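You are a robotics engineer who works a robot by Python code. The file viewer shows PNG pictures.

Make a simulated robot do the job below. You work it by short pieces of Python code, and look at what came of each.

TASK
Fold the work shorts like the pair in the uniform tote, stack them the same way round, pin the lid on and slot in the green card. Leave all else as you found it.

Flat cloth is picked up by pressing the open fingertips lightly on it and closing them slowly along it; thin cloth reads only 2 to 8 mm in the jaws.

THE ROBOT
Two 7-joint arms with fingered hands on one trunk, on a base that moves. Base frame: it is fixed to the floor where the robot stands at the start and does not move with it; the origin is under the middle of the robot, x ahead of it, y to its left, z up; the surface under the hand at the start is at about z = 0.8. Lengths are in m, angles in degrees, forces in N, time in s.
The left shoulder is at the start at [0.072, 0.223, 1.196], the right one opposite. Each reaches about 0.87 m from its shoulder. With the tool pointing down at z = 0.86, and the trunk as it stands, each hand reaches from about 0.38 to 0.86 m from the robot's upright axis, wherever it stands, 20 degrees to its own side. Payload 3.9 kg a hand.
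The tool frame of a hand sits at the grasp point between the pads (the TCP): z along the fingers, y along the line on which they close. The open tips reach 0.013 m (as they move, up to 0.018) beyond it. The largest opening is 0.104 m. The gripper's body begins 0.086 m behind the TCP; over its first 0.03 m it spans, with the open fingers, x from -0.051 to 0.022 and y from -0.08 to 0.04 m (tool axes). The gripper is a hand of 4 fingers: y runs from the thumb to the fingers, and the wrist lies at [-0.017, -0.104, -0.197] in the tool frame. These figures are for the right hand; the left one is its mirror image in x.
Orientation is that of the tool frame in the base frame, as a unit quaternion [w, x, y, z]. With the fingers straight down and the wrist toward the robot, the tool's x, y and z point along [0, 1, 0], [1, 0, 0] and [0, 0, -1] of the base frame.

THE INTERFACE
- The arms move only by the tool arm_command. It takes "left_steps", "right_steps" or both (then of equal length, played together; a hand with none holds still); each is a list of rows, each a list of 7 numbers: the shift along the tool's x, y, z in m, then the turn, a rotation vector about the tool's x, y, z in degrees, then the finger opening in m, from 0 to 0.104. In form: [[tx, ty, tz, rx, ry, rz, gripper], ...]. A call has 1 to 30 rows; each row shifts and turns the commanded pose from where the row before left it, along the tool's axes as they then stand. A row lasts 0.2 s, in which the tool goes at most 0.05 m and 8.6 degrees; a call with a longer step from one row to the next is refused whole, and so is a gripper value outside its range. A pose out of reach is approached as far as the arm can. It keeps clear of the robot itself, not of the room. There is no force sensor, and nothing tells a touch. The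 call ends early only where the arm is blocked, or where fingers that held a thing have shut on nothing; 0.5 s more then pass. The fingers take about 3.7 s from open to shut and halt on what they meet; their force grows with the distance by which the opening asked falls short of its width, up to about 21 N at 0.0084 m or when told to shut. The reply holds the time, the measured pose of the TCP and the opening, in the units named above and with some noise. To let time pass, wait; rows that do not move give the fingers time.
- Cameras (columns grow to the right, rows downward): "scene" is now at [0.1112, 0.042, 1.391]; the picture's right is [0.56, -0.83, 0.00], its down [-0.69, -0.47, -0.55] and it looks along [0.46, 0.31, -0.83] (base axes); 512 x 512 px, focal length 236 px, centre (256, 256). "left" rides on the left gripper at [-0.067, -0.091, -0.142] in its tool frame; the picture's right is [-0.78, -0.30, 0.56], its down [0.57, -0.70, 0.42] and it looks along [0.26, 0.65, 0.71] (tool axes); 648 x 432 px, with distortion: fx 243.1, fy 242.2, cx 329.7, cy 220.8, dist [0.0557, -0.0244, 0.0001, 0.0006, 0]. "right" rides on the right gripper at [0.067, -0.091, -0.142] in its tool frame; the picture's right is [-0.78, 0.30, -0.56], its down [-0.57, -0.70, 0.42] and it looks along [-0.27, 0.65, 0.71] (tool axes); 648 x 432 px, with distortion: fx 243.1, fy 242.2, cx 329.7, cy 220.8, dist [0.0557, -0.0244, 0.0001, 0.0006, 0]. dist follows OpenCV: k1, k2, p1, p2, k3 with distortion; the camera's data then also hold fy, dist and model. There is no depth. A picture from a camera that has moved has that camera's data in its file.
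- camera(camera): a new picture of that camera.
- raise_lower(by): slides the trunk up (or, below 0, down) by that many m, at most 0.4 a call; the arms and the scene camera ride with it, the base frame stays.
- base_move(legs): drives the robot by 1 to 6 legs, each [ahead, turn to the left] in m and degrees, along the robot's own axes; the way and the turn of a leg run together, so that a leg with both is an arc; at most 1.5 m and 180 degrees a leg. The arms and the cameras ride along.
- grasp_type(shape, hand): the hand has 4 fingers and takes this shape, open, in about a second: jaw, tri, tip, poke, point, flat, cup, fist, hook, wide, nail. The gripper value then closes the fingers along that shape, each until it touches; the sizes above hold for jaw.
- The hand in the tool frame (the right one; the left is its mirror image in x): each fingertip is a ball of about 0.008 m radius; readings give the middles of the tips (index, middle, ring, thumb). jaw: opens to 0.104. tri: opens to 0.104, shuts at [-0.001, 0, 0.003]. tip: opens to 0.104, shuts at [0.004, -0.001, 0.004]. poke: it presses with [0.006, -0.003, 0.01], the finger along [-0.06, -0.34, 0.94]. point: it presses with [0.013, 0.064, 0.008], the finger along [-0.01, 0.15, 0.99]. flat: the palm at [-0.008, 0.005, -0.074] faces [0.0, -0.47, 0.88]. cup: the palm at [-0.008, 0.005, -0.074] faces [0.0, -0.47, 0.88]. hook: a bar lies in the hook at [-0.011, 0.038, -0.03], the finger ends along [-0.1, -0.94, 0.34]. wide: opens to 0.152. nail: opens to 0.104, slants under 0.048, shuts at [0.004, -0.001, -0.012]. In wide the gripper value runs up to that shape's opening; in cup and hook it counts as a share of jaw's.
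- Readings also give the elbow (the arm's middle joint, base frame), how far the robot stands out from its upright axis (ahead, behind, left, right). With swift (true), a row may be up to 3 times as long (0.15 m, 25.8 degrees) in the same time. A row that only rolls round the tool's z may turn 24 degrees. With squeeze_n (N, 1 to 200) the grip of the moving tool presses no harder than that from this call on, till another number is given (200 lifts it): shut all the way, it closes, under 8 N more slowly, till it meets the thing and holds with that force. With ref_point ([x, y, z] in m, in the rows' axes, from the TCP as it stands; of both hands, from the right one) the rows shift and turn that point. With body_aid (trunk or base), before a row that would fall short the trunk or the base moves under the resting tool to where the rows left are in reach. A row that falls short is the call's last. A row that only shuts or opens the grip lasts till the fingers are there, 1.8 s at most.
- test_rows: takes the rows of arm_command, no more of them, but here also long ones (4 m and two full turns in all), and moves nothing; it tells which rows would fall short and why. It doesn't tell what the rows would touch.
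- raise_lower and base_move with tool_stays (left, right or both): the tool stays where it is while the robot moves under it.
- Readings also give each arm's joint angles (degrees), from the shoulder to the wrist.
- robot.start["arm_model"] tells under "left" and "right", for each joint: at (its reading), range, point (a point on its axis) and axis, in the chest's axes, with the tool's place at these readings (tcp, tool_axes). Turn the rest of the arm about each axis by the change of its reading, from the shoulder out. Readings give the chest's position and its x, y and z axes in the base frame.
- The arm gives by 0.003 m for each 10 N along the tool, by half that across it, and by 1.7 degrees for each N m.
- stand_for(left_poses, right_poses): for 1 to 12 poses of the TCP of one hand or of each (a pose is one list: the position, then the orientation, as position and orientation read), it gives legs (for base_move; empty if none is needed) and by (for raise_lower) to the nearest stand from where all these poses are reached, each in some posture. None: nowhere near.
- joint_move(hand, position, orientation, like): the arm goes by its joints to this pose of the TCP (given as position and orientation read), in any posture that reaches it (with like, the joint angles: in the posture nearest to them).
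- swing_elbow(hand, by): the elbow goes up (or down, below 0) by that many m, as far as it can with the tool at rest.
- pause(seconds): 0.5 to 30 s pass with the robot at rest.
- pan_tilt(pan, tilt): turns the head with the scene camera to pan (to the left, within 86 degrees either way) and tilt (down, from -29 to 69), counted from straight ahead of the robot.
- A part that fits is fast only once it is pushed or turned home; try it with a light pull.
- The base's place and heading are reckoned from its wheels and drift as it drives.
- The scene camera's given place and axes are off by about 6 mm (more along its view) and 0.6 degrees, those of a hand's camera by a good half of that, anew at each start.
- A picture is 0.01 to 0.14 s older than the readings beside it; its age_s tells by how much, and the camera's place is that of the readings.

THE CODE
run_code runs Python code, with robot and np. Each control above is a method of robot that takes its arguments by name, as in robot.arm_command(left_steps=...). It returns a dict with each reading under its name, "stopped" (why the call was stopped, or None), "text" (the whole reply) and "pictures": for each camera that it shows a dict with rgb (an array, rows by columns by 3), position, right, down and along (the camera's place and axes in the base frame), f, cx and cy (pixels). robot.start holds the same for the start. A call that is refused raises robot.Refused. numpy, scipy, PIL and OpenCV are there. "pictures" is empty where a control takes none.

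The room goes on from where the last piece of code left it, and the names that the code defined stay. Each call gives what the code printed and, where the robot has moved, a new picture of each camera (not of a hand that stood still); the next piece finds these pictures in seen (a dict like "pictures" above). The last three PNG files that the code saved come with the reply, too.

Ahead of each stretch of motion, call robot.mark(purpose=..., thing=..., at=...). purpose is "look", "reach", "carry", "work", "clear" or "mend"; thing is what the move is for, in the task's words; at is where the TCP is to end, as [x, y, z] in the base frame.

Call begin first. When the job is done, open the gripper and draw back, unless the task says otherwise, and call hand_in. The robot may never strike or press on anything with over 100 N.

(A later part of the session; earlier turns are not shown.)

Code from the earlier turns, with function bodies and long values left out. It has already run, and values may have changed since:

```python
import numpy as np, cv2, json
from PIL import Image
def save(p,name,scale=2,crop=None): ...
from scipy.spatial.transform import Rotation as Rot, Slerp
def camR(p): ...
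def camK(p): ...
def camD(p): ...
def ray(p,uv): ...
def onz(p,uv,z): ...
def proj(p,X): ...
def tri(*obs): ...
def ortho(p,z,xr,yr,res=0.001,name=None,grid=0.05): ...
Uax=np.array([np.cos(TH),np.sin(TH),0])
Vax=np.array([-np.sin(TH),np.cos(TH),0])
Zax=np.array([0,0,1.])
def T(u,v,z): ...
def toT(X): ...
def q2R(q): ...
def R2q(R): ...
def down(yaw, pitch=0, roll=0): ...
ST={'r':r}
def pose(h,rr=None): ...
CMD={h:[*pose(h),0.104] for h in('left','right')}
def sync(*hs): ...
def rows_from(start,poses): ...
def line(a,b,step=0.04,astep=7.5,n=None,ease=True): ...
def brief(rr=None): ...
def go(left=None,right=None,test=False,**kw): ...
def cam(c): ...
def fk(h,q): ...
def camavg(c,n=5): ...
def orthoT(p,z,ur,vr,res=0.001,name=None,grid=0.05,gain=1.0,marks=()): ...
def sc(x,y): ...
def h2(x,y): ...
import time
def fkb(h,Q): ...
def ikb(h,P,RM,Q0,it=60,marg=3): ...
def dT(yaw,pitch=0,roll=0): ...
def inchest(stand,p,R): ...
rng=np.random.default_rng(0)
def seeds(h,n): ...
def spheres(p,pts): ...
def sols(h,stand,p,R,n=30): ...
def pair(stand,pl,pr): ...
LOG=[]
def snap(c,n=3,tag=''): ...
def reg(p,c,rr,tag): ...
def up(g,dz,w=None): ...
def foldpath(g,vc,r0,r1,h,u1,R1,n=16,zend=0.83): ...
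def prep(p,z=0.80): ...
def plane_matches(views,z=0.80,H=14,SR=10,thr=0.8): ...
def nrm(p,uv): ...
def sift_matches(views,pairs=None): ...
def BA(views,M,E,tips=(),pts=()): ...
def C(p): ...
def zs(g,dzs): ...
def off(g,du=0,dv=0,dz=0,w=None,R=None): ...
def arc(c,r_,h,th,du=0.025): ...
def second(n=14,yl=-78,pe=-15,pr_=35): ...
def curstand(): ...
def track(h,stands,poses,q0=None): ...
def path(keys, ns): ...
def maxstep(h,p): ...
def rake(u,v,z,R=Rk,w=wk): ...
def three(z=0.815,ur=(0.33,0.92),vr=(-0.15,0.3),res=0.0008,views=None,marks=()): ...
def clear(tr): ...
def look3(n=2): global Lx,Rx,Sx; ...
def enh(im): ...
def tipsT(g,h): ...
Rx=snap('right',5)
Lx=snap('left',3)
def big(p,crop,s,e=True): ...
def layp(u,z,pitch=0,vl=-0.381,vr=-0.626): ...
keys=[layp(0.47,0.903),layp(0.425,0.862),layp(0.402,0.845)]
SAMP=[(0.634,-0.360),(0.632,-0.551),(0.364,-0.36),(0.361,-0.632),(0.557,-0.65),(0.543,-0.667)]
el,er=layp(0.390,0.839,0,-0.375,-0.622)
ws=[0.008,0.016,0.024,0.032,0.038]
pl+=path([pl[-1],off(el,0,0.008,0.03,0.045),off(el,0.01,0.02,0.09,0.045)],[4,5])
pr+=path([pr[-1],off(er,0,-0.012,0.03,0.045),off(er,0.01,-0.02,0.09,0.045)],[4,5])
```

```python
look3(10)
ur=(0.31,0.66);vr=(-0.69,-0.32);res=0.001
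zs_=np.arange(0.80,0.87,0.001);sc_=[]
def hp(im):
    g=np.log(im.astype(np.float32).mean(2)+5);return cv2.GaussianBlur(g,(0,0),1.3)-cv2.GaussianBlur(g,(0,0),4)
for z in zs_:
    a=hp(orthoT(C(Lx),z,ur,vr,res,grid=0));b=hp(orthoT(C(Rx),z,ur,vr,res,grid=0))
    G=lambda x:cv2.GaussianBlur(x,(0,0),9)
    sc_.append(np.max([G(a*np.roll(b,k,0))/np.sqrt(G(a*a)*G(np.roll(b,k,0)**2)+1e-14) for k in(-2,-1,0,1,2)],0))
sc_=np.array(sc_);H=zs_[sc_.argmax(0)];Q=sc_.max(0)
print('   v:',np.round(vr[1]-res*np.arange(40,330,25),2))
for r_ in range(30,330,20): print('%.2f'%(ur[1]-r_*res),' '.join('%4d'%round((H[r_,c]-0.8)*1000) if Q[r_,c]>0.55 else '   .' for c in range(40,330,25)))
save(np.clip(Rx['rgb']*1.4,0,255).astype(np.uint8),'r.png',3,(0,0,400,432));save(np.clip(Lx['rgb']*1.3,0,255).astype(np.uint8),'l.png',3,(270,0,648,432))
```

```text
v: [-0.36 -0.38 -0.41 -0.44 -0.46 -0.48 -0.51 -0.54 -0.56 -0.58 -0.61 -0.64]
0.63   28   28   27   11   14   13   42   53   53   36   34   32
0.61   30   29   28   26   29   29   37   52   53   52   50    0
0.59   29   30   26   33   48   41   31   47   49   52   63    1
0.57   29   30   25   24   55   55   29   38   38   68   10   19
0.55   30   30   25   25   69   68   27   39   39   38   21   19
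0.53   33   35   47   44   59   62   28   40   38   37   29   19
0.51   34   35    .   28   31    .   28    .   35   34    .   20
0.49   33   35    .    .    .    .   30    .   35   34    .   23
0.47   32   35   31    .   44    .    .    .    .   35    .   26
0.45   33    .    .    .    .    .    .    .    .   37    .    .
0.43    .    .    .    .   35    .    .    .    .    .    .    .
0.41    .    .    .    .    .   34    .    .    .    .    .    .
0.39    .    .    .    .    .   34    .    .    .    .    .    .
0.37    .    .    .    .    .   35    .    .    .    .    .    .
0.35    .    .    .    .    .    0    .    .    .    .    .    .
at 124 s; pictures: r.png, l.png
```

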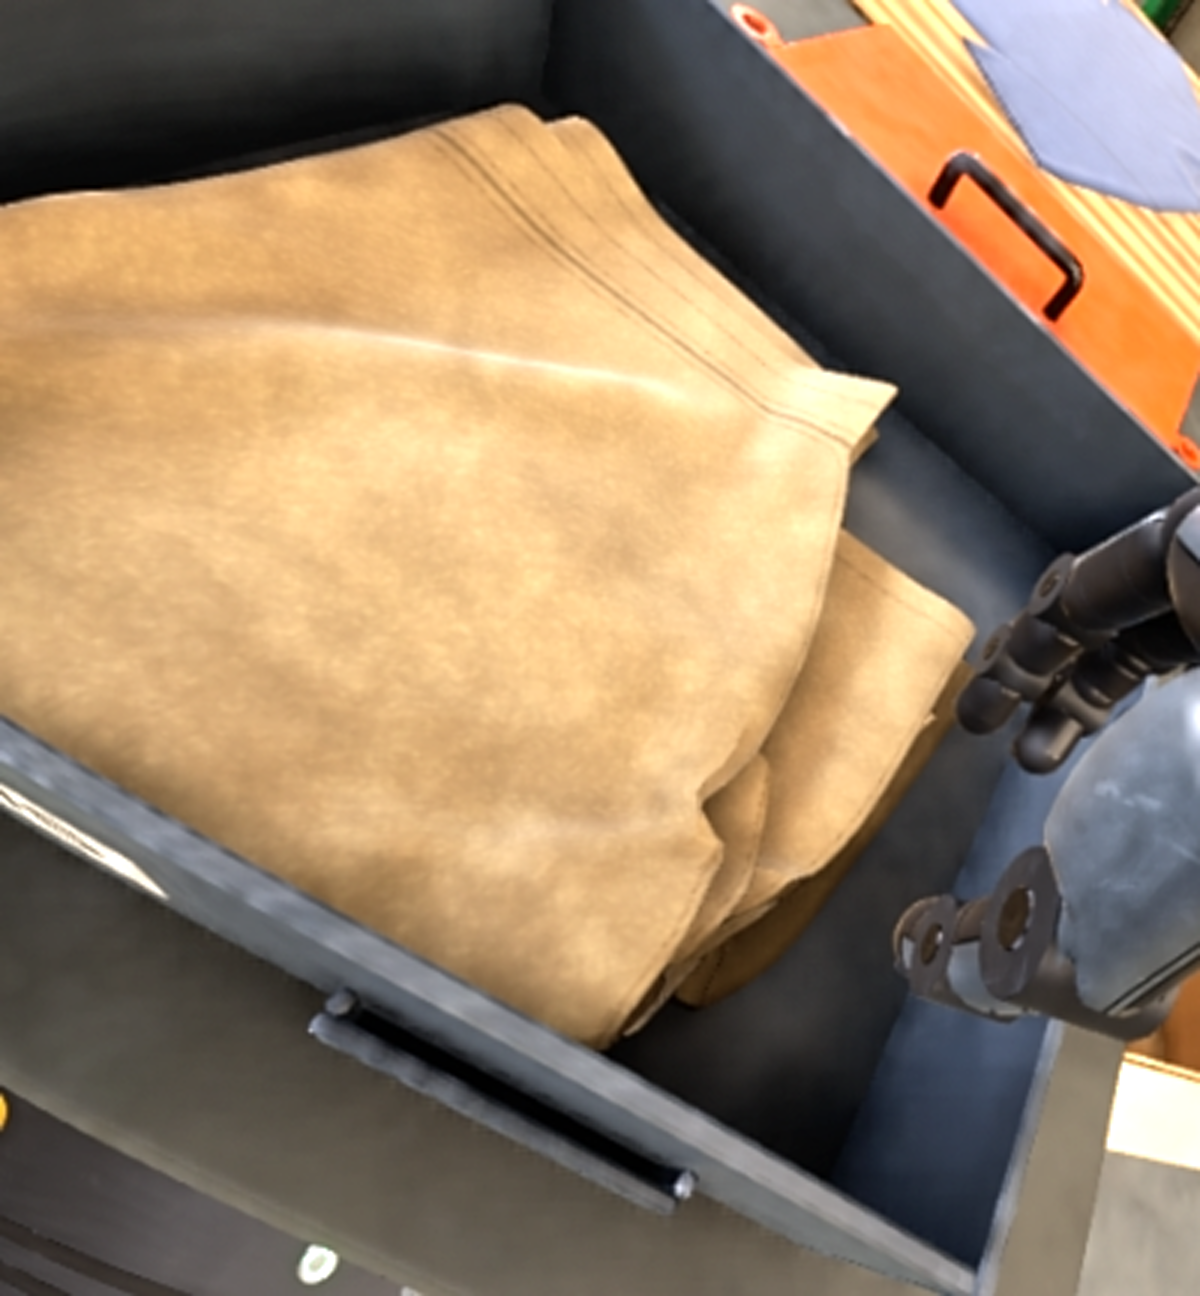

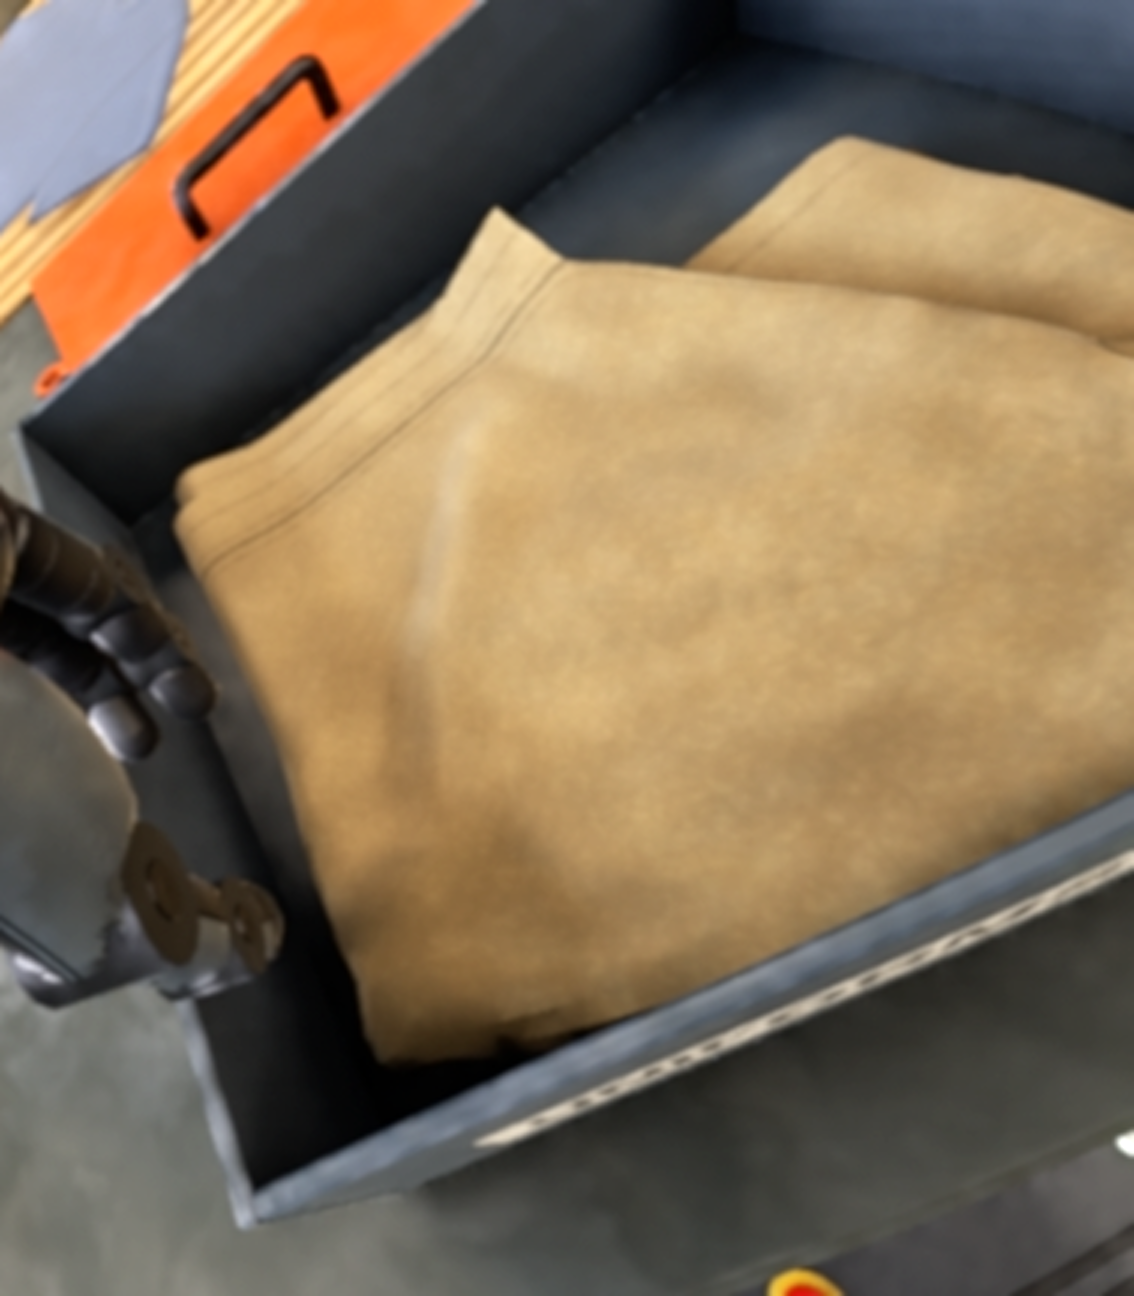

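```python
for i,p in enumerate(LOG): p['id']=i
sel=[]
for p in LOG:
    if all(p['cam']!=q['cam'] or np.linalg.norm(p['position']-q['position'])>0.035 or p['along']@q['along']<0.98 for q in sel): sel.append(p)
sel+= [p for p in LOG if p['tag']=='S5']+[Sx]
for p in sel: p['tag']=p['cam'][0].upper()+'#%d'%p['id']
print([(p['tag'],p['stand']) for p in sel])
import io,contextlib
t0=time.time()
with contextlib.redirect_stdout(io.StringIO()): M=plane_matches(sel)
E=sift_matches(sel);print(len(M),len(E),time.time()-t0)
M=[M[i] for i in rng.permutation(len(M))[:2500]];E=[E[i] for i in rng.permutation(len(E))[:4000]]
CAL2,ZT,sdr,Rv,Ov=BA(sel,M,E);print(time.time()-t0)
```

```text
[('S#0', 0), ('R#1', 0), ('S#2', 0), ('R#3', 0), ('L#4', 0), ('S#5', 0), ('S#6', 1), ('R#7', 1), ('L#8', 1), ('R#10', 1), ('L#11', 1), ('R#12', 1), ('L#13', 1), ('R#16', 1), ('L#21', 1), ('R#22', 1), ('S#23', 2), ('L#25', 2), ('R#26', 2), ('L#31', 2), ('R#32', 2), ('R#35', 2), ('S#36', 2), ('R#38', 2), ('L#40', 2), ('R#41', 2), ('L#46', 2), ('R#47', 2), ('R#50', 2), ('R#54', 2), ('L#63', 2), ('R#64', 2), ('L#66', 2), ('R#67', 2), ('S#68', 3), ('L#69', 3), ('R#70', 3), ('L#75', 3), ('R#76', 3), ('L#78', 3), ('R#79', 3), ('L#81', 3), ('R#82', 3), ('L#84', 3), ('R#85', 3), ('S#9', 1), ('S#86', 3)]
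6226 5134 31.210792303085327
z 0.7995108726209041 +- 0.0015372364153875698 med plane 0.0853243131156918 med epi 0.28409990502823973 2500 4000
scene [-5.6822  0.7204  8.1064] [ 0.0298 -0.0879 -0.6493] sd [0.7484 1.104  1.4285] [0.0599 0.0612 0.0701]
left [-1.1019  0.0961 -1.3594] [-0.247  -0.1325 -0.374 ] sd [0.9698 0.8461 1.2054] [0.0629 0.0546 0.0627]
right [ 0.9053 -1.3252  0.8672] [-0.1046  0.2406  0.4224] sd [0.9706 0.8139 1.1767] [0.0557 0.0524 0.0628]
stands [[-0.      0.     -0.    ]
 [-0.7284  0.2015  0.1085]
 [-0.4317  0.1711  0.1188]
 [-0.4967  5.2866  0.0214]]
37.29739236831665
at 124 s; pictures: none, as the robot has not moved
```

```python
CAL=CAL2
def tiles(items,name,s=8,half=(40,28),cols=3,draw=None):
    ims=[]
    for p,X in items:
        c=proj(C(p),X)[0].round().astype(int);x0,y0=c[0]-half[0],c[1]-half[1]
        A=np.array([[s,0,-x0*s],[0,s,-y0*s]],float)
        im=cv2.warpAffine(np.ascontiguousarray(p['rgb']),A,(2*half[0]*s,2*half[1]*s),flags=cv2.INTER_CUBIC)
        im=(255*(im/255.)**0.7).astype(np.uint8)
        if draw is not None:
            for P in (draw(p) if callable(draw) else draw):
                uv=(proj(C(p),P)-[x0,y0])*s
                if len(uv)==1: cv2.drawMarker(im,tuple(int(a) for a in uv[0].round()),(0,255,255),cv2.MARKER_CROSS,9,1)
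                else: cv2.polylines(im,[(uv*16).round().astype(np.int32)],False,(0,255,255),1,cv2.LINE_AA,4)
        cv2.putText(im,'%s o=(%d,%d)'%(p['cam'],x0,y0),(4,14),0,0.5,(255,255,0),1);ims.append(im)
    while len(ims)%cols: ims.append(np.zeros_like(ims[0]))
    Image.fromarray(np.vstack([np.hstack(ims[i:i+cols]) for i in range(0,len(ims),cols)])).save(name)
def circ(c,r_,ax=Zax,n=40):
    a=np.cross(ax,Uax if abs(ax@Uax)<0.9 else Vax);a/=np.linalg.norm(a);b=np.cross(ax,a);t=np.linspace(0,2*np.pi,n)[:,None];return c+r_*(a*np.cos(t)+b*np.sin(t))
hd=[np.array([T(0.864,-0.468,0.812),T(0.864,-0.468,0.846),T(0.865,-0.579,0.846),T(0.865,-0.579,0.812)])]
tiles([(LOG[i],T(0.865,-0.523,0.835)) for i in(75,76,78,79,85,86)],'a.png',s=7,half=(44,36),draw=hd)
ears=[circ(T(0.861,-0.311,0.812),r_) for r_ in(0.008,0.016)]+[circ(T(0.866,-0.730,0.812),r_) for r_ in(0.008,0.016)]
tiles([(LOG[i],T(0.861,-0.311,0.812)) for i in(76,79,78,86)]+[(LOG[i],T(0.866,-0.73,0.812)) for i in(75,78,86,3)],'b.png',s=12,half=(18,15),cols=4,draw=ears)
```

```text
at 124 s; pictures: a.png, b.png
```

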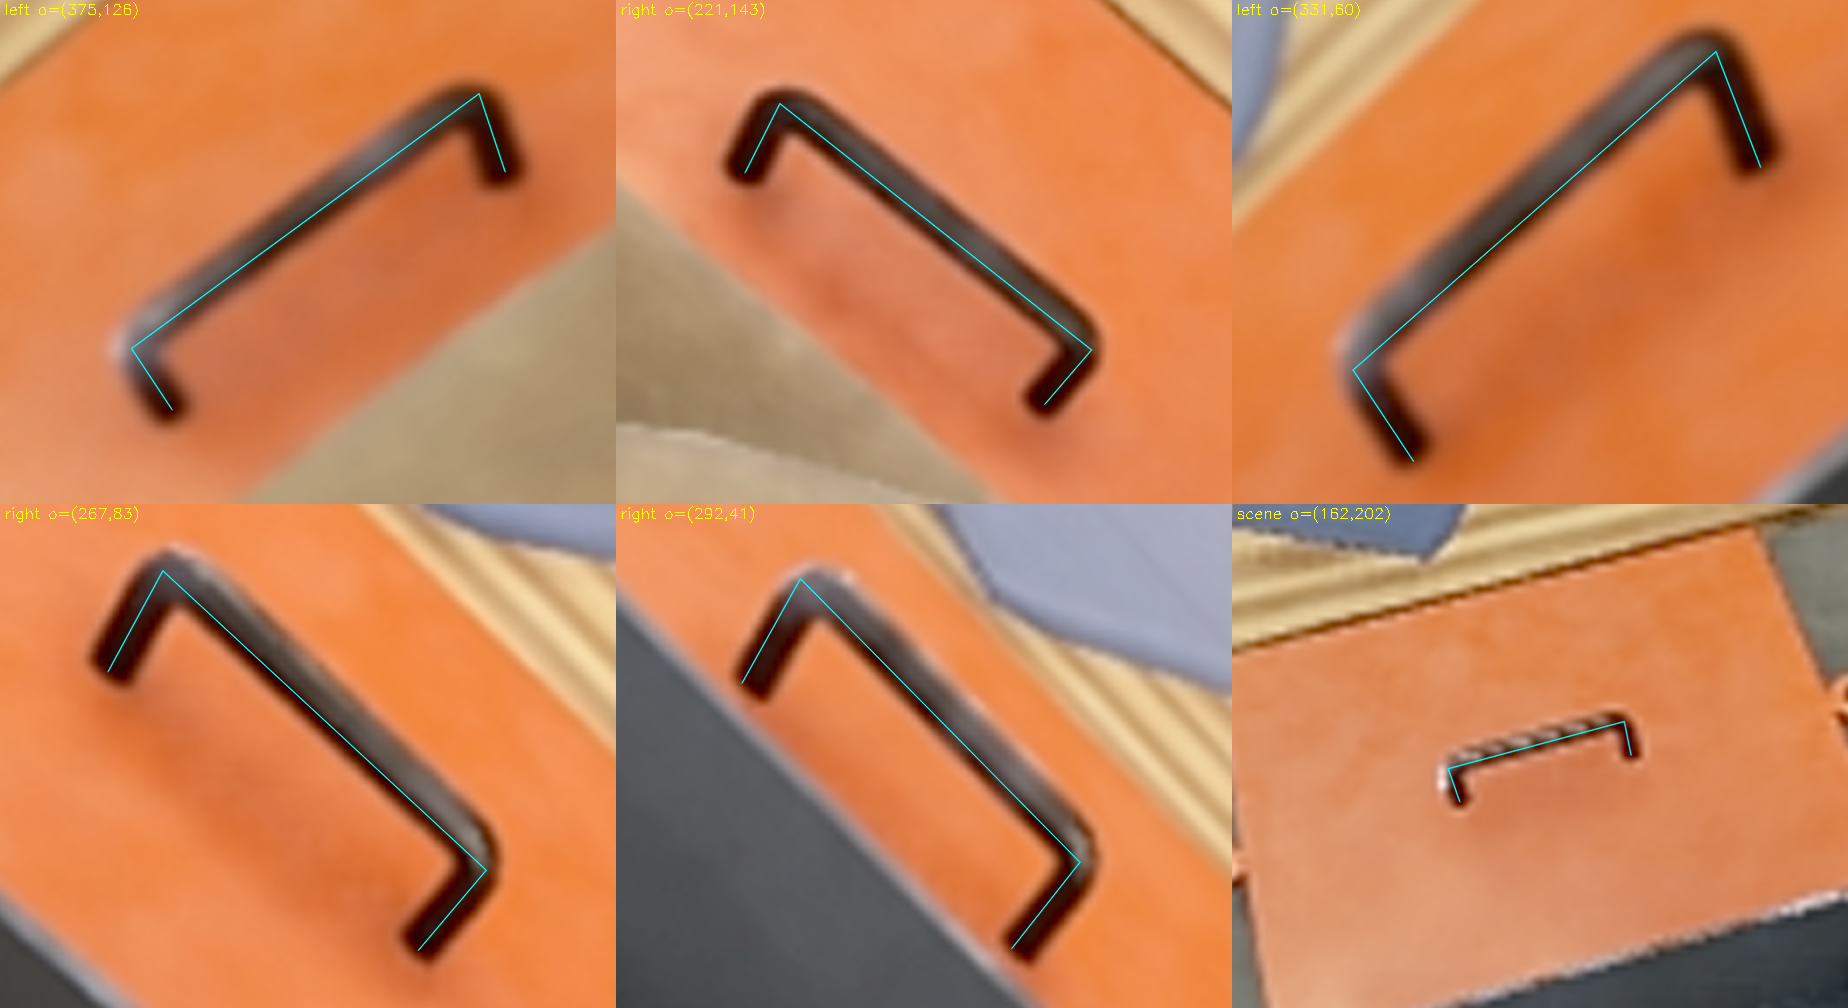

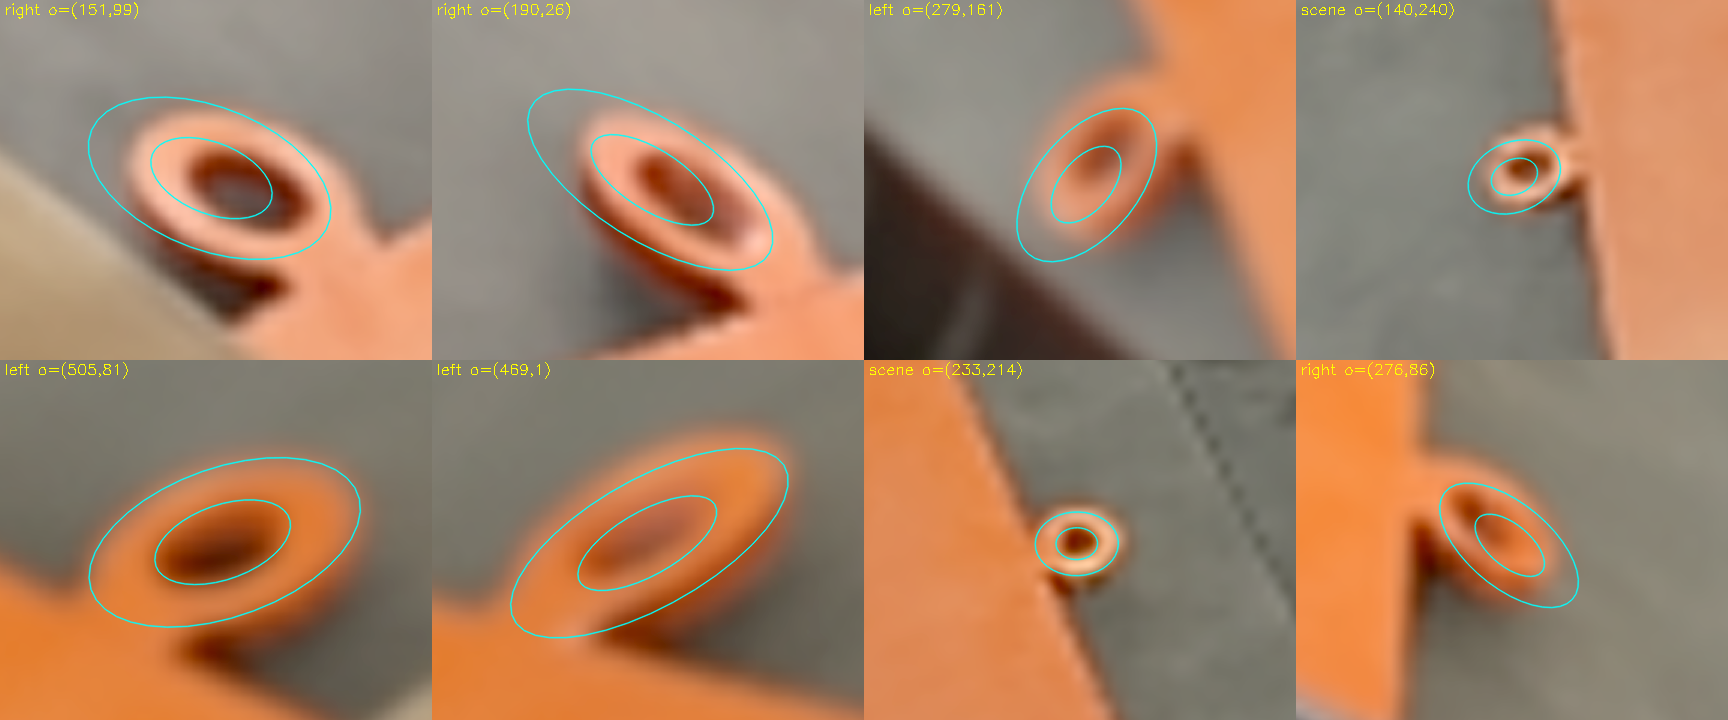

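```python
s0=curstand();print(s0)
for z in(1.2,1.24,1.28):
  for pt in(0,10,20):
    st=(*s0[:3],z);midR=(T(0.68,-0.56,0.98),dT(0,pt),0.05)
    seq=line(CMD['right'],midR,n=8);sts=[s0]*8
    seq+=[midR]*6;sts+=[(*s0[:3],a) for a in np.linspace(s0[3],z,6)]
    g=(T(0.865,-0.521,0.847),dT(0,pt),0.05);e=(T(0.492,-0.508,0.933),dT(0,pt),0)
    more=line(midR,g,n=6)+line(g,up(g,0.125),n=4)+line(up(g,0.125),up(e,0.04),n=10)+[e];seq+=more;sts+=[st]*len(more)
    tr=track('right',sts,seq)
    print(z,pt,'pick',tr[19][0].round(),'%.3f'%tr[19][1],'place',tr[-2][0].round(),'%.3f'%tr[-2][1],tr[-1][2].round(2))
  midL=(T(0.548,-0.14,0.97),dT(-8),0.045)
  seq=line(CMD['left'],midL,n=8)+[midL]*6;sts=sts[:14]
  for nm,tg in(('lugL',(T(0.492,-0.30,0.97),dT(-8),0)),('lugR',(T(0.492,-0.715,0.97),dT(-45),0))):
    tr=track('left',sts+[st]*12,seq+line(midL,tg,n=12));print('   left',tr[13][0].round(),nm,tr[-1][0].round(),'%.3f'%tr[-1][1],tr[-1][2].round(2))
```

```text
(np.float64(0.06281242996048632), np.float64(-0.49714987543240824), np.float64(5.0), np.float64(1.46))
1.2 0 pick [ 68.   1. -26.  17.  13. -47.  36.] 0.000 place [  11.    3.  -44.  132.  -21. -112.   41.] 0.000 [ 0.2  -0.72  0.91]
1.2 10 pick [ 53.   3. -23.  40.  -5. -47.  44.] 0.000 place [   4.    6.  -49.  134.  -32. -101.   41.] 0.000 [ 0.17 -0.74  0.91]
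1.2 20 pick [ 45.   2. -21.  46. -21. -40.  52.] 0.000 place [ -6.   5. -53. 134. -45. -86.  41.] 0.000 [ 0.12 -0.74  0.91]
   left [ 18. 103. -33. 131.  63. -39.  44.] lugL [   4.   20.  -20.  143.   12. -102.   21.] 0.000 [ 0.15 -0.18  0.93]
   left [ 18. 103. -33. 131.  63. -39.  44.] lugR [ 67.   8. -71. 104.  37. -77.  54.] 0.000 [ 0.4  -0.29  1.09]
1.24 0 pick [ 69.   6. -73.  19.  51. -39.  48.] 0.006 place [  41.   47.  -67.  140.   18. -102.   91.] 0.000 [ 0.35 -0.87  1.09]
1.24 10 pick [ 55.   1. -26.  28.  -6. -39.  48.] 0.000 place [ -3.   6. -50. 131. -35. -92.  43.] 0.000 [ 0.14 -0.74  0.95]
1.24 20 pick [ 46.   1. -23.  36. -27. -33.  60.] 0.000 place [-13.   6. -52. 131. -48. -77.  44.] 0.000 [ 0.09 -0.74  0.96]
   left [ 15.  97. -36. 129.  54. -39.  46.] lugL [  3.  46. -28. 143.  21. -85.  41.] 0.000 [ 0.14 -0.07  1.03]
   left [ 15.  97. -36. 129.  54. -39.  46.] lugR [ 61.   7. -73. 101.  31. -75.  52.] 0.000 [ 0.38 -0.29  1.1 ]
1.28 0 pick [ 68.  10. -94.  26.  60. -34.  60.] 0.026 place [ 102.   50. -124.  140.   33.  -70.  134.] 0.000 [ 0.45 -0.79  1.35]
1.28 10 pick [ 61.   2. -63.  13.  20. -27.  63.] 0.004 place [ 11.  30. -60. 131. -21. -94.  69.] 0.000 [ 0.22 -0.83  1.02]
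1.28 20 pick [ 53.  -1. -27.  16. -38. -22.  79.] 0.000 place [-22.   2. -49. 126. -52. -65.  44.] 0.000 [ 0.05 -0.72  1.01]
   left [ 13.  91. -39. 126.  47. -38.  47.] lugL [ 16.  71. -49. 141.  22. -65.  64.] 0.000 [ 0.17 -0.    1.18]
   left [ 13.  91. -39. 126.  47. -38.  47.] lugR [ 55.   5. -75.  98.  26. -72.  50.] 0.000 [ 0.36 -0.29  1.12]
at 124 s; pictures: none, as the robot has not moved
```

```python
gh=(T(0.865,-0.521,0.847),dT(0,10),0.045)
robot.mark(purpose='reach',thing='lid handle',at=gh[0].tolist())
midR=(T(0.68,-0.56,0.98),dT(0,10),0.045);midL=(T(0.548,-0.14,0.97),dT(-8),0.045)
pr=path([CMD['right'],off(CMD['right'],0.03,0.005,0.025),midR],[3,9]);pl=path([CMD['left'],off(CMD['left'],0.015,0.015,0.025),midL],[3,9])
print(maxstep('left',pl),maxstep('right',pr))
t=go(left=pl,right=pr,test=True)
if 'every row is in reach' in t['text']:
    rr=go(left=pl,right=pr);look3(4);Sa,La,Ra=Sx,Lx,Rx
    ST['r']=robot.raise_lower(by=-0.23,tool_stays='both');brief();sync()
    save(enh(np.ascontiguousarray(Sa['rgb'][220:420,130:330])),'s.png',5)
    three(z=0.83,ur=(0.28,0.72),vr=(-0.75,-0.28),views=[Sa,La],marks=SAMP)
```

```text
(np.float64(0.04), np.float64(1.5)) (np.float64(0.042), np.float64(2.0))
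every row is in reach
left fingertips at the last pose, as now bent (base frame): [[0.592, 0.08, 0.965], [0.587, 0.101, 0.965], [0.582, 0.121, 0.969], [0.529, 0.074, 0.966]]
right fingertips at the last pose, as now bent (base frame): [[0.867, -0.235, 0.982], [0.875, -0.254, 0.982], [0.882, -0.273, 0.986], [0.815, -0.267, 0.972]]
t 127.8 stopped None base [0.2478, -0.4321, 27.7] chest [0.2495, -0.4344, 1.4598]
  left [0.5611 0.0814 0.968 ] T [ 0.549  -0.1414  0.968 ] err [ 0.0015 -0.0009 -0.002 ] aerr 0.3 g 0.0452 q [7.7, 62.2, -46.2, 100.3, 25.4, -30.7, 41.6] elb [0.1407, 0.0374, 1.3097]
  right [ 0.8438 -0.2585  0.9784] T [ 0.6787 -0.5641  0.9784] err [ 0.0004 -0.0043 -0.0016] aerr 0.2 g 0.0438 q [11.4, 11.9, -33.2, 80.6, -20.1, -49.3, 53.7] elb [0.5063, -0.5949, 1.1842]
t 131.8 stopped None base [0.2478, -0.4321, 27.7] chest [0.2487, -0.4336, 1.2315]
  left [0.5616 0.0817 0.9682] T [ 0.5496 -0.1414  0.9682] err [ 0.002  -0.0006 -0.0018] aerr 0.3 g 0.0452 q [13.5, 95.8, -32.2, 128.9, 56.5, -40.6, 44.2] elb [0.1126, 0.0698, 1.2534]
  right [ 0.8446 -0.2589  0.9797] T [ 0.6793 -0.5648  0.9797] err [ 0.0012 -0.0047 -0.0003] aerr 0.2 g 0.0438 q [21.7, 13.4, -26.1, 109.8, -6.5, -84.5, 38.4] elb [0.5591, -0.5746, 0.9751]
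at 132 s; pictures: scene, right, left, s.png, o1.png
```

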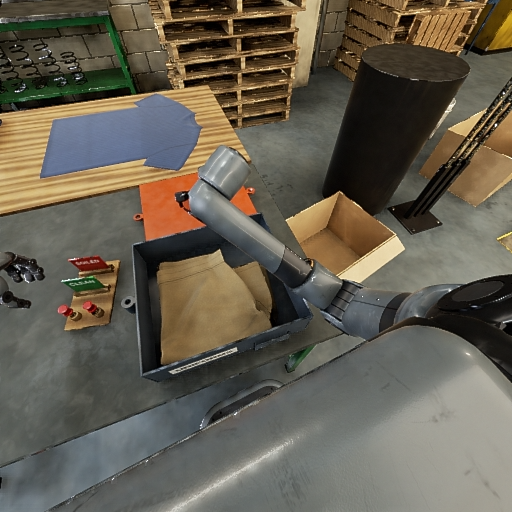

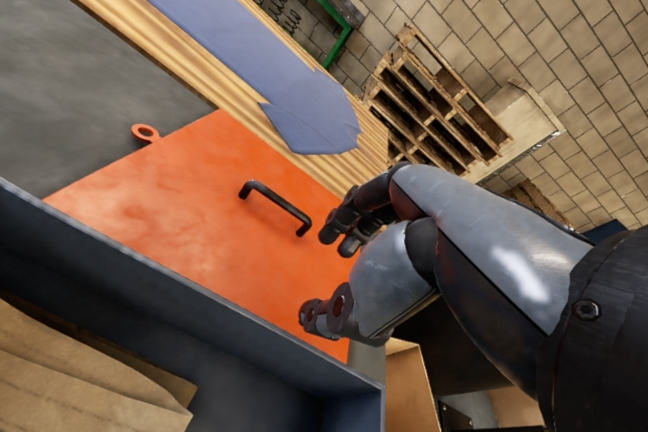

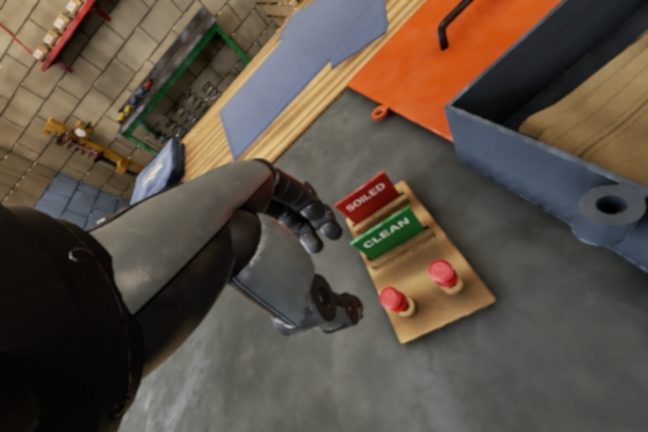

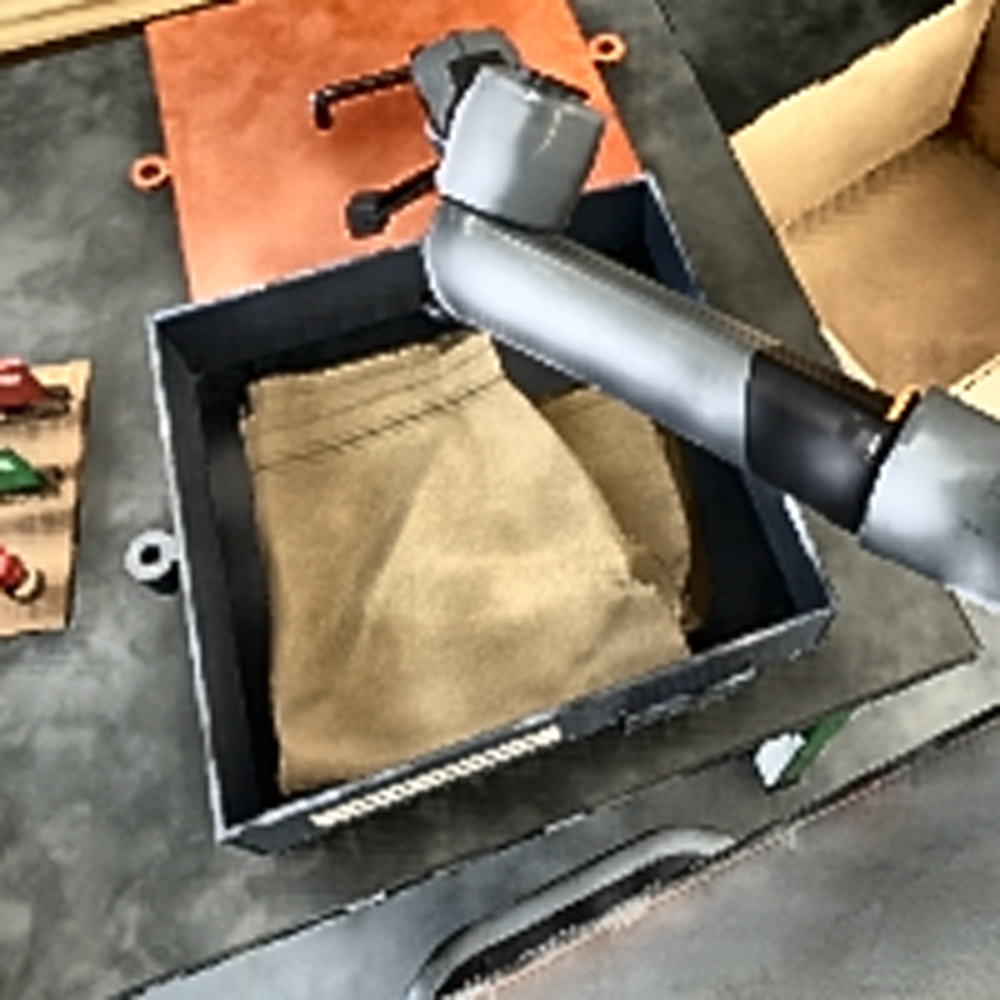

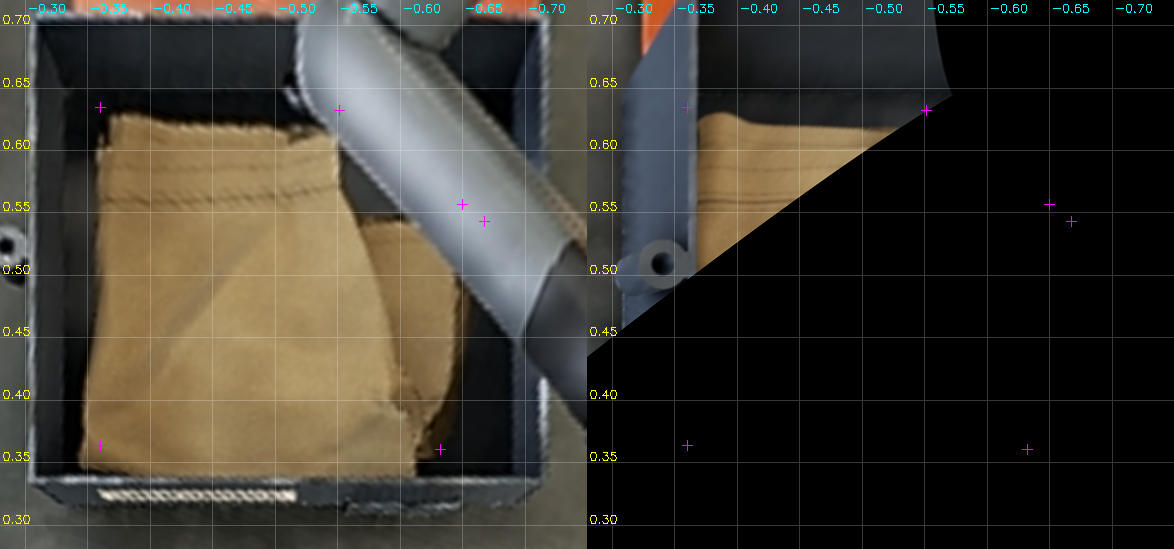

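```python
look3(4);Sa2,La2,Ra2=Sx,Lx,Rx
pr=path([CMD['right'],off(gh,-0.012,0,0.055),off(gh,-0.002,0,0.012),gh],[9,4,2])
t=go(right=pr,test=True)
if 'every row is in reach' in t['text']:
    rr=go(right=pr);look3(4)
    hd=[np.array([T(0.8645,-0.469,0.812),T(0.8645,-0.469,0.849),T(0.8655,-0.578,0.849),T(0.8655,-0.578,0.812)])]
    pp,RR=pose('right');tp=[x[None] for x in pp+RR.apply(rr['right_fingertips'])]
    tiles([(Rx,T(0.865,-0.523,0.84))],'a.png',s=5,half=(110,90),cols=1,draw=hd+tp)
```

```text
every row is in reach
right fingertips at the last pose, as now bent (base frame): [[1.022, -0.126, 0.848], [1.03, -0.145, 0.848], [1.038, -0.164, 0.852], [0.97, -0.158, 0.838]]
t 135.7 stopped None base [0.2478, -0.4321, 27.7] chest [0.2486, -0.4336, 1.2315]
  left [0.562  0.0827 0.9683] T [ 0.5504 -0.1406  0.9683] err [0.0004 0.001  0.0001] aerr 0.0 g 0.0452 q [13.5, 95.8, -32.3, 128.9, 56.4, -40.6, 44.2] elb [0.1131, 0.0735, 1.2526]
  right [ 0.9967 -0.1461  0.8446] T [ 0.8631 -0.5194  0.8446] err [-0.0024  0.0007 -0.0024] aerr 0.4 g 0.0438 q [55.3, 7.1, -41.4, 34.1, 5.1, -41.6, 54.6] elb [0.6311, -0.454, 1.0817]
at 136 s; pictures: scene, right, a.png
```

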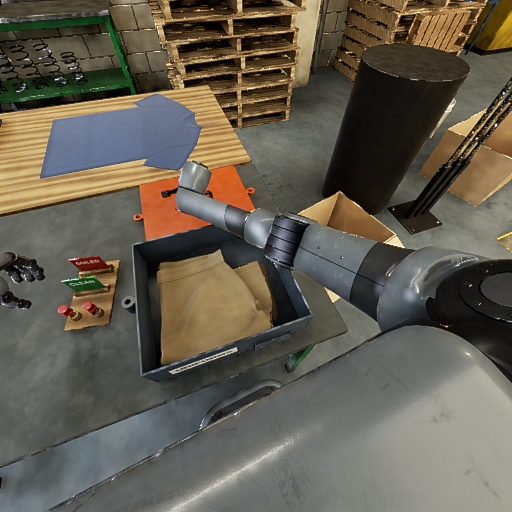

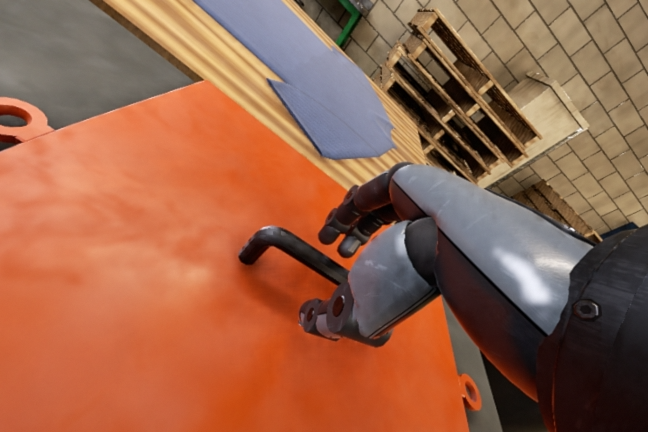

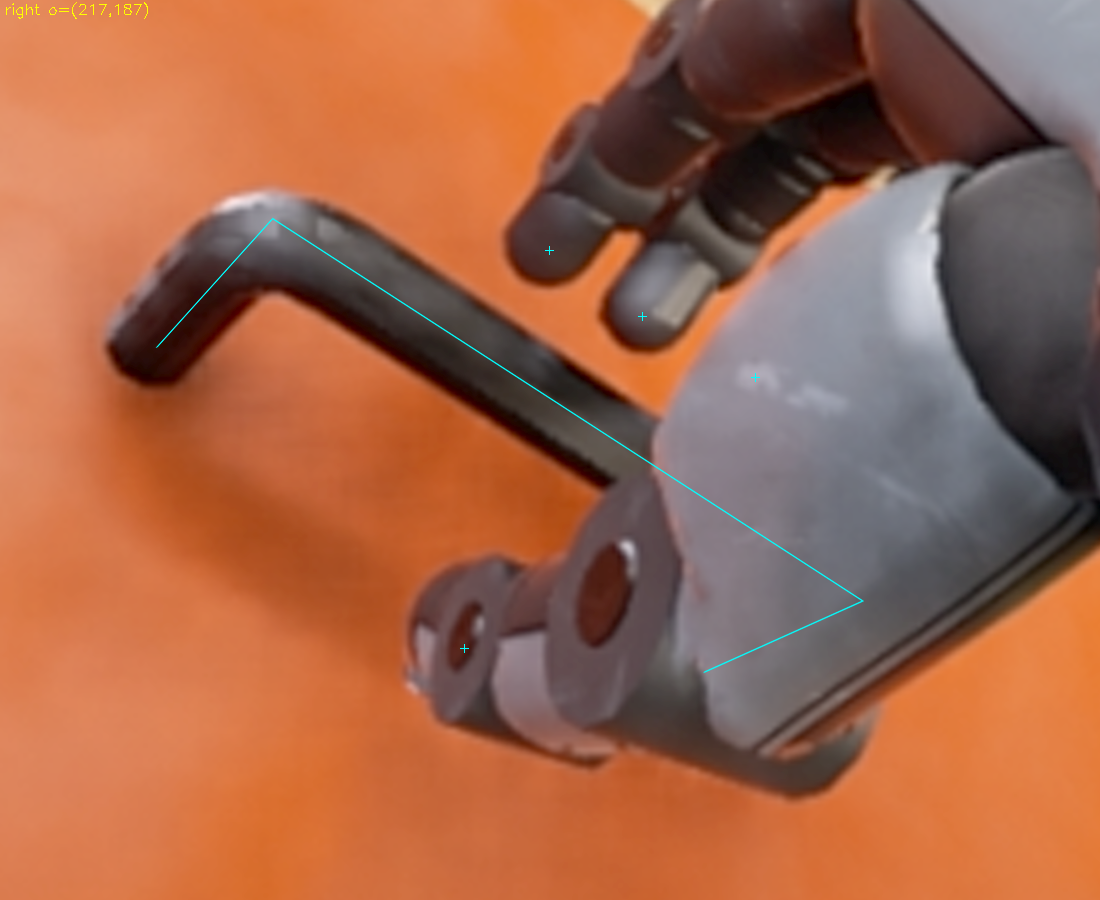

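```python
gh2=off(gh,0.002,-0.002,0.0015)
rr=go(right=[up(gh2,0,w) for w in(0.038,0.03,0.022,0.016,0.01,0.0,0.0)])
print(rr['right_fingertips']);Rg=snap('right',3)
robot.mark(purpose='carry',thing='lid onto the uniform tote',at=T(0.492,-0.508,0.935).tolist())
rr=go(right=[up(gh2,d,0) for d in(0.003,0.008,0.015,0.022,0.026)])
print(rr['right_fingertips']);look3(3)
Image.fromarray(np.hstack([Rg['rgb'],Rx['rgb']])).save('r.png')
```

```text
t 139.0 stopped None base [0.2478, -0.4321, 27.7] chest [0.2492, -0.4334, 1.2316]
  left [0.5625 0.0829 0.968 ] T [ 0.5509 -0.1406  0.968 ] err [ 0.0009  0.0012 -0.0002] aerr 0.0 g 0.0452 q [13.5, 95.7, -32.3, 128.9, 56.4, -40.6, 44.2] elb [0.1131, 0.0735, 1.2526]
  right [ 1.0007 -0.1472  0.8468] T [ 0.8664 -0.522   0.8468] err [-0.001   0.0007 -0.0017] aerr 0.3 g 0.0137 q [55.6, 7.2, -41.2, 33.7, 5.6, -41.4, 54.0] elb [0.6333, -0.4548, 1.084]
[[0.0082, 0.013, 0.0036], [-0.0111, 0.0134, 0.003], [-0.0314, 0.0151, 0.0008], [0.0015, -0.0099, 0.0012]]
t 140.2 stopped None base [0.2478, -0.4321, 27.7] chest [0.2493, -0.4333, 1.2316]
  left [0.5622 0.0829 0.9666] T [ 0.5506 -0.1405  0.9666] err [ 0.0006  0.0012 -0.0016] aerr 0.0 g 0.0452 q [13.5, 95.8, -32.3, 128.9, 56.4, -40.6, 44.2] elb [0.1131, 0.0735, 1.2526]
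  right [ 0.9992 -0.1475  0.874 ] T [ 0.8649 -0.5217  0.874 ] err [-0.0025  0.0004 -0.0005] aerr 0.3 g 0.0132 q [54.6, 9.4, -39.1, 41.1, 6.3, -46.9, 51.5] elb [0.6394, -0.4652, 1.0848]
[[0.0083, 0.0144, 0.0028], [-0.0111, 0.0134, 0.003], [-0.0312, 0.014, 0.0002], [0.0015, -0.0099, 0.0012]]
at 140 s; pictures: scene, right, r.png
```

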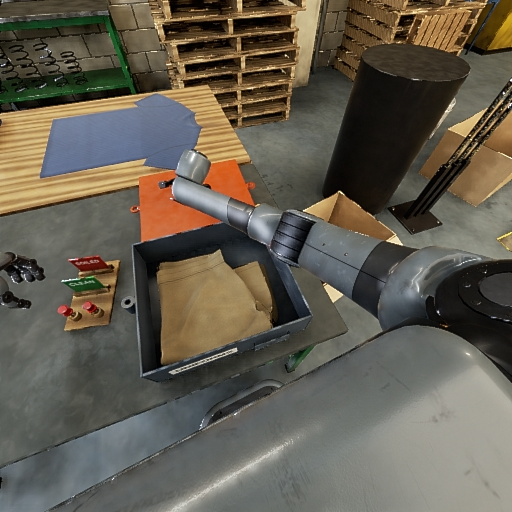

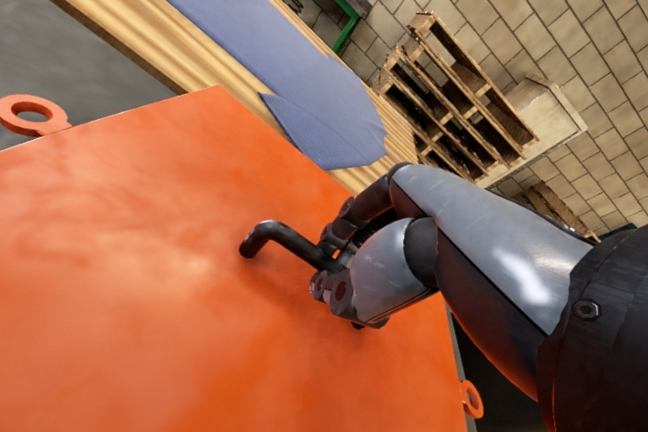

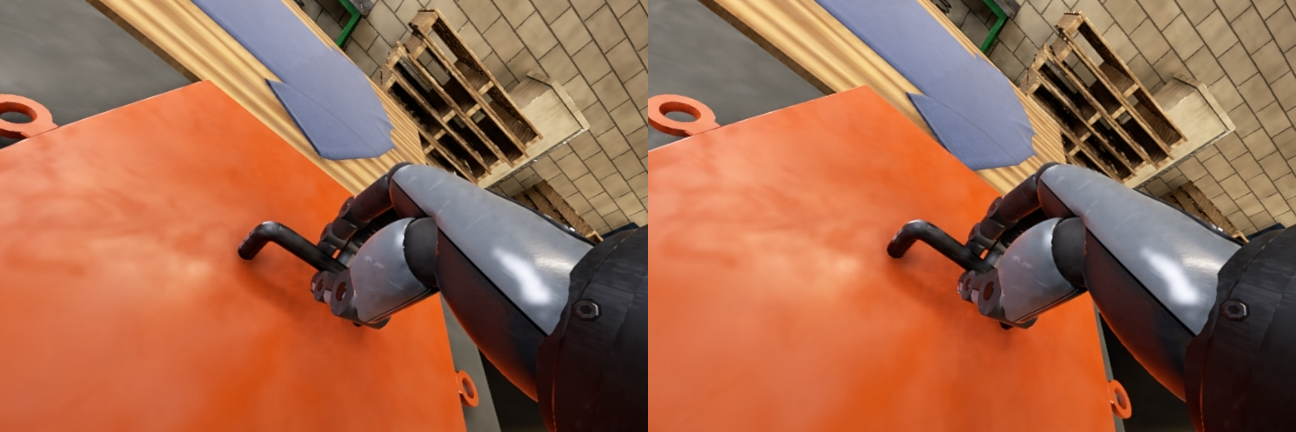

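```python
LUG=[T(0.491,-0.301,0.894),T(0.495,-0.715,0.894)]
def toteDraw():
    c=(LUG[0]+LUG[1])/2;ev=(LUG[0]-LUG[1]);ev/=np.linalg.norm(ev);eu=np.cross(ev,Zax)
    cs=[c+a*0.169*eu+b*0.19*ev for a,b in((1,1),(1,-1),(-1,-1),(-1,1),(1,1))]
    return [circ(l,r_) for l in LUG for r_ in(0.0075,0.016)]+[np.vstack([np.linspace(cs[i],cs[i+1],30) for i in range(4)])]
tiles([(La2,LUG[0]),(La,LUG[0]),(La2,T(0.66,-0.317,0.894)),(LOG[87],T(0.323,-0.32,0.894)),(Ra2,T(0.664,-0.697,0.894)),(LOG[88],T(0.326,-0.699,0.894))],'a.png',s=6,half=(45,40),cols=3,draw=toteDraw())
tiles([(Sa,LUG[0]),(Sx,LUG[0]),(LOG[86],LUG[1]),(Sx,T(0.326,-0.699,0.894))],'b.png',s=14,half=(14,14),cols=4,draw=toteDraw())
def lidDraw(c,R):
    cs=[c+R.apply(T(a*0.169,b*0.19,0)) for a,b in((1,1),(1,-1),(-1,-1),(-1,1),(1,1))];n=R.apply(Zax)
    return [circ(c+R.apply(T(0,s*0.207,0)),r_,n) for s in(1,-1) for r_ in(0.008,0.016)]+[np.linspace(cs[i],cs[i+1],30) for i in range(4)]
lc,lR=T(0.865,-0.523,0.838),Rot.from_euler('z',-2,degrees=True)
tiles([(Rx,lc+lR.apply(T(0,0.2,0))),(Rx,lc+lR.apply(T(0,-0.207,0))),(Rx,lc+lR.apply(T(0.169,0.19,0))),(Lx,lc+lR.apply(T(0,0.207,0))),(Sx,lc+lR.apply(T(0,0.207,0))),(Sx,lc+lR.apply(T(0,-0.207,0)))],'c.png',s=7,half=(40,36),cols=3,draw=lidDraw(lc,lR))
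```

```text
at 140 s; pictures: a.png, b.png, c.png
```

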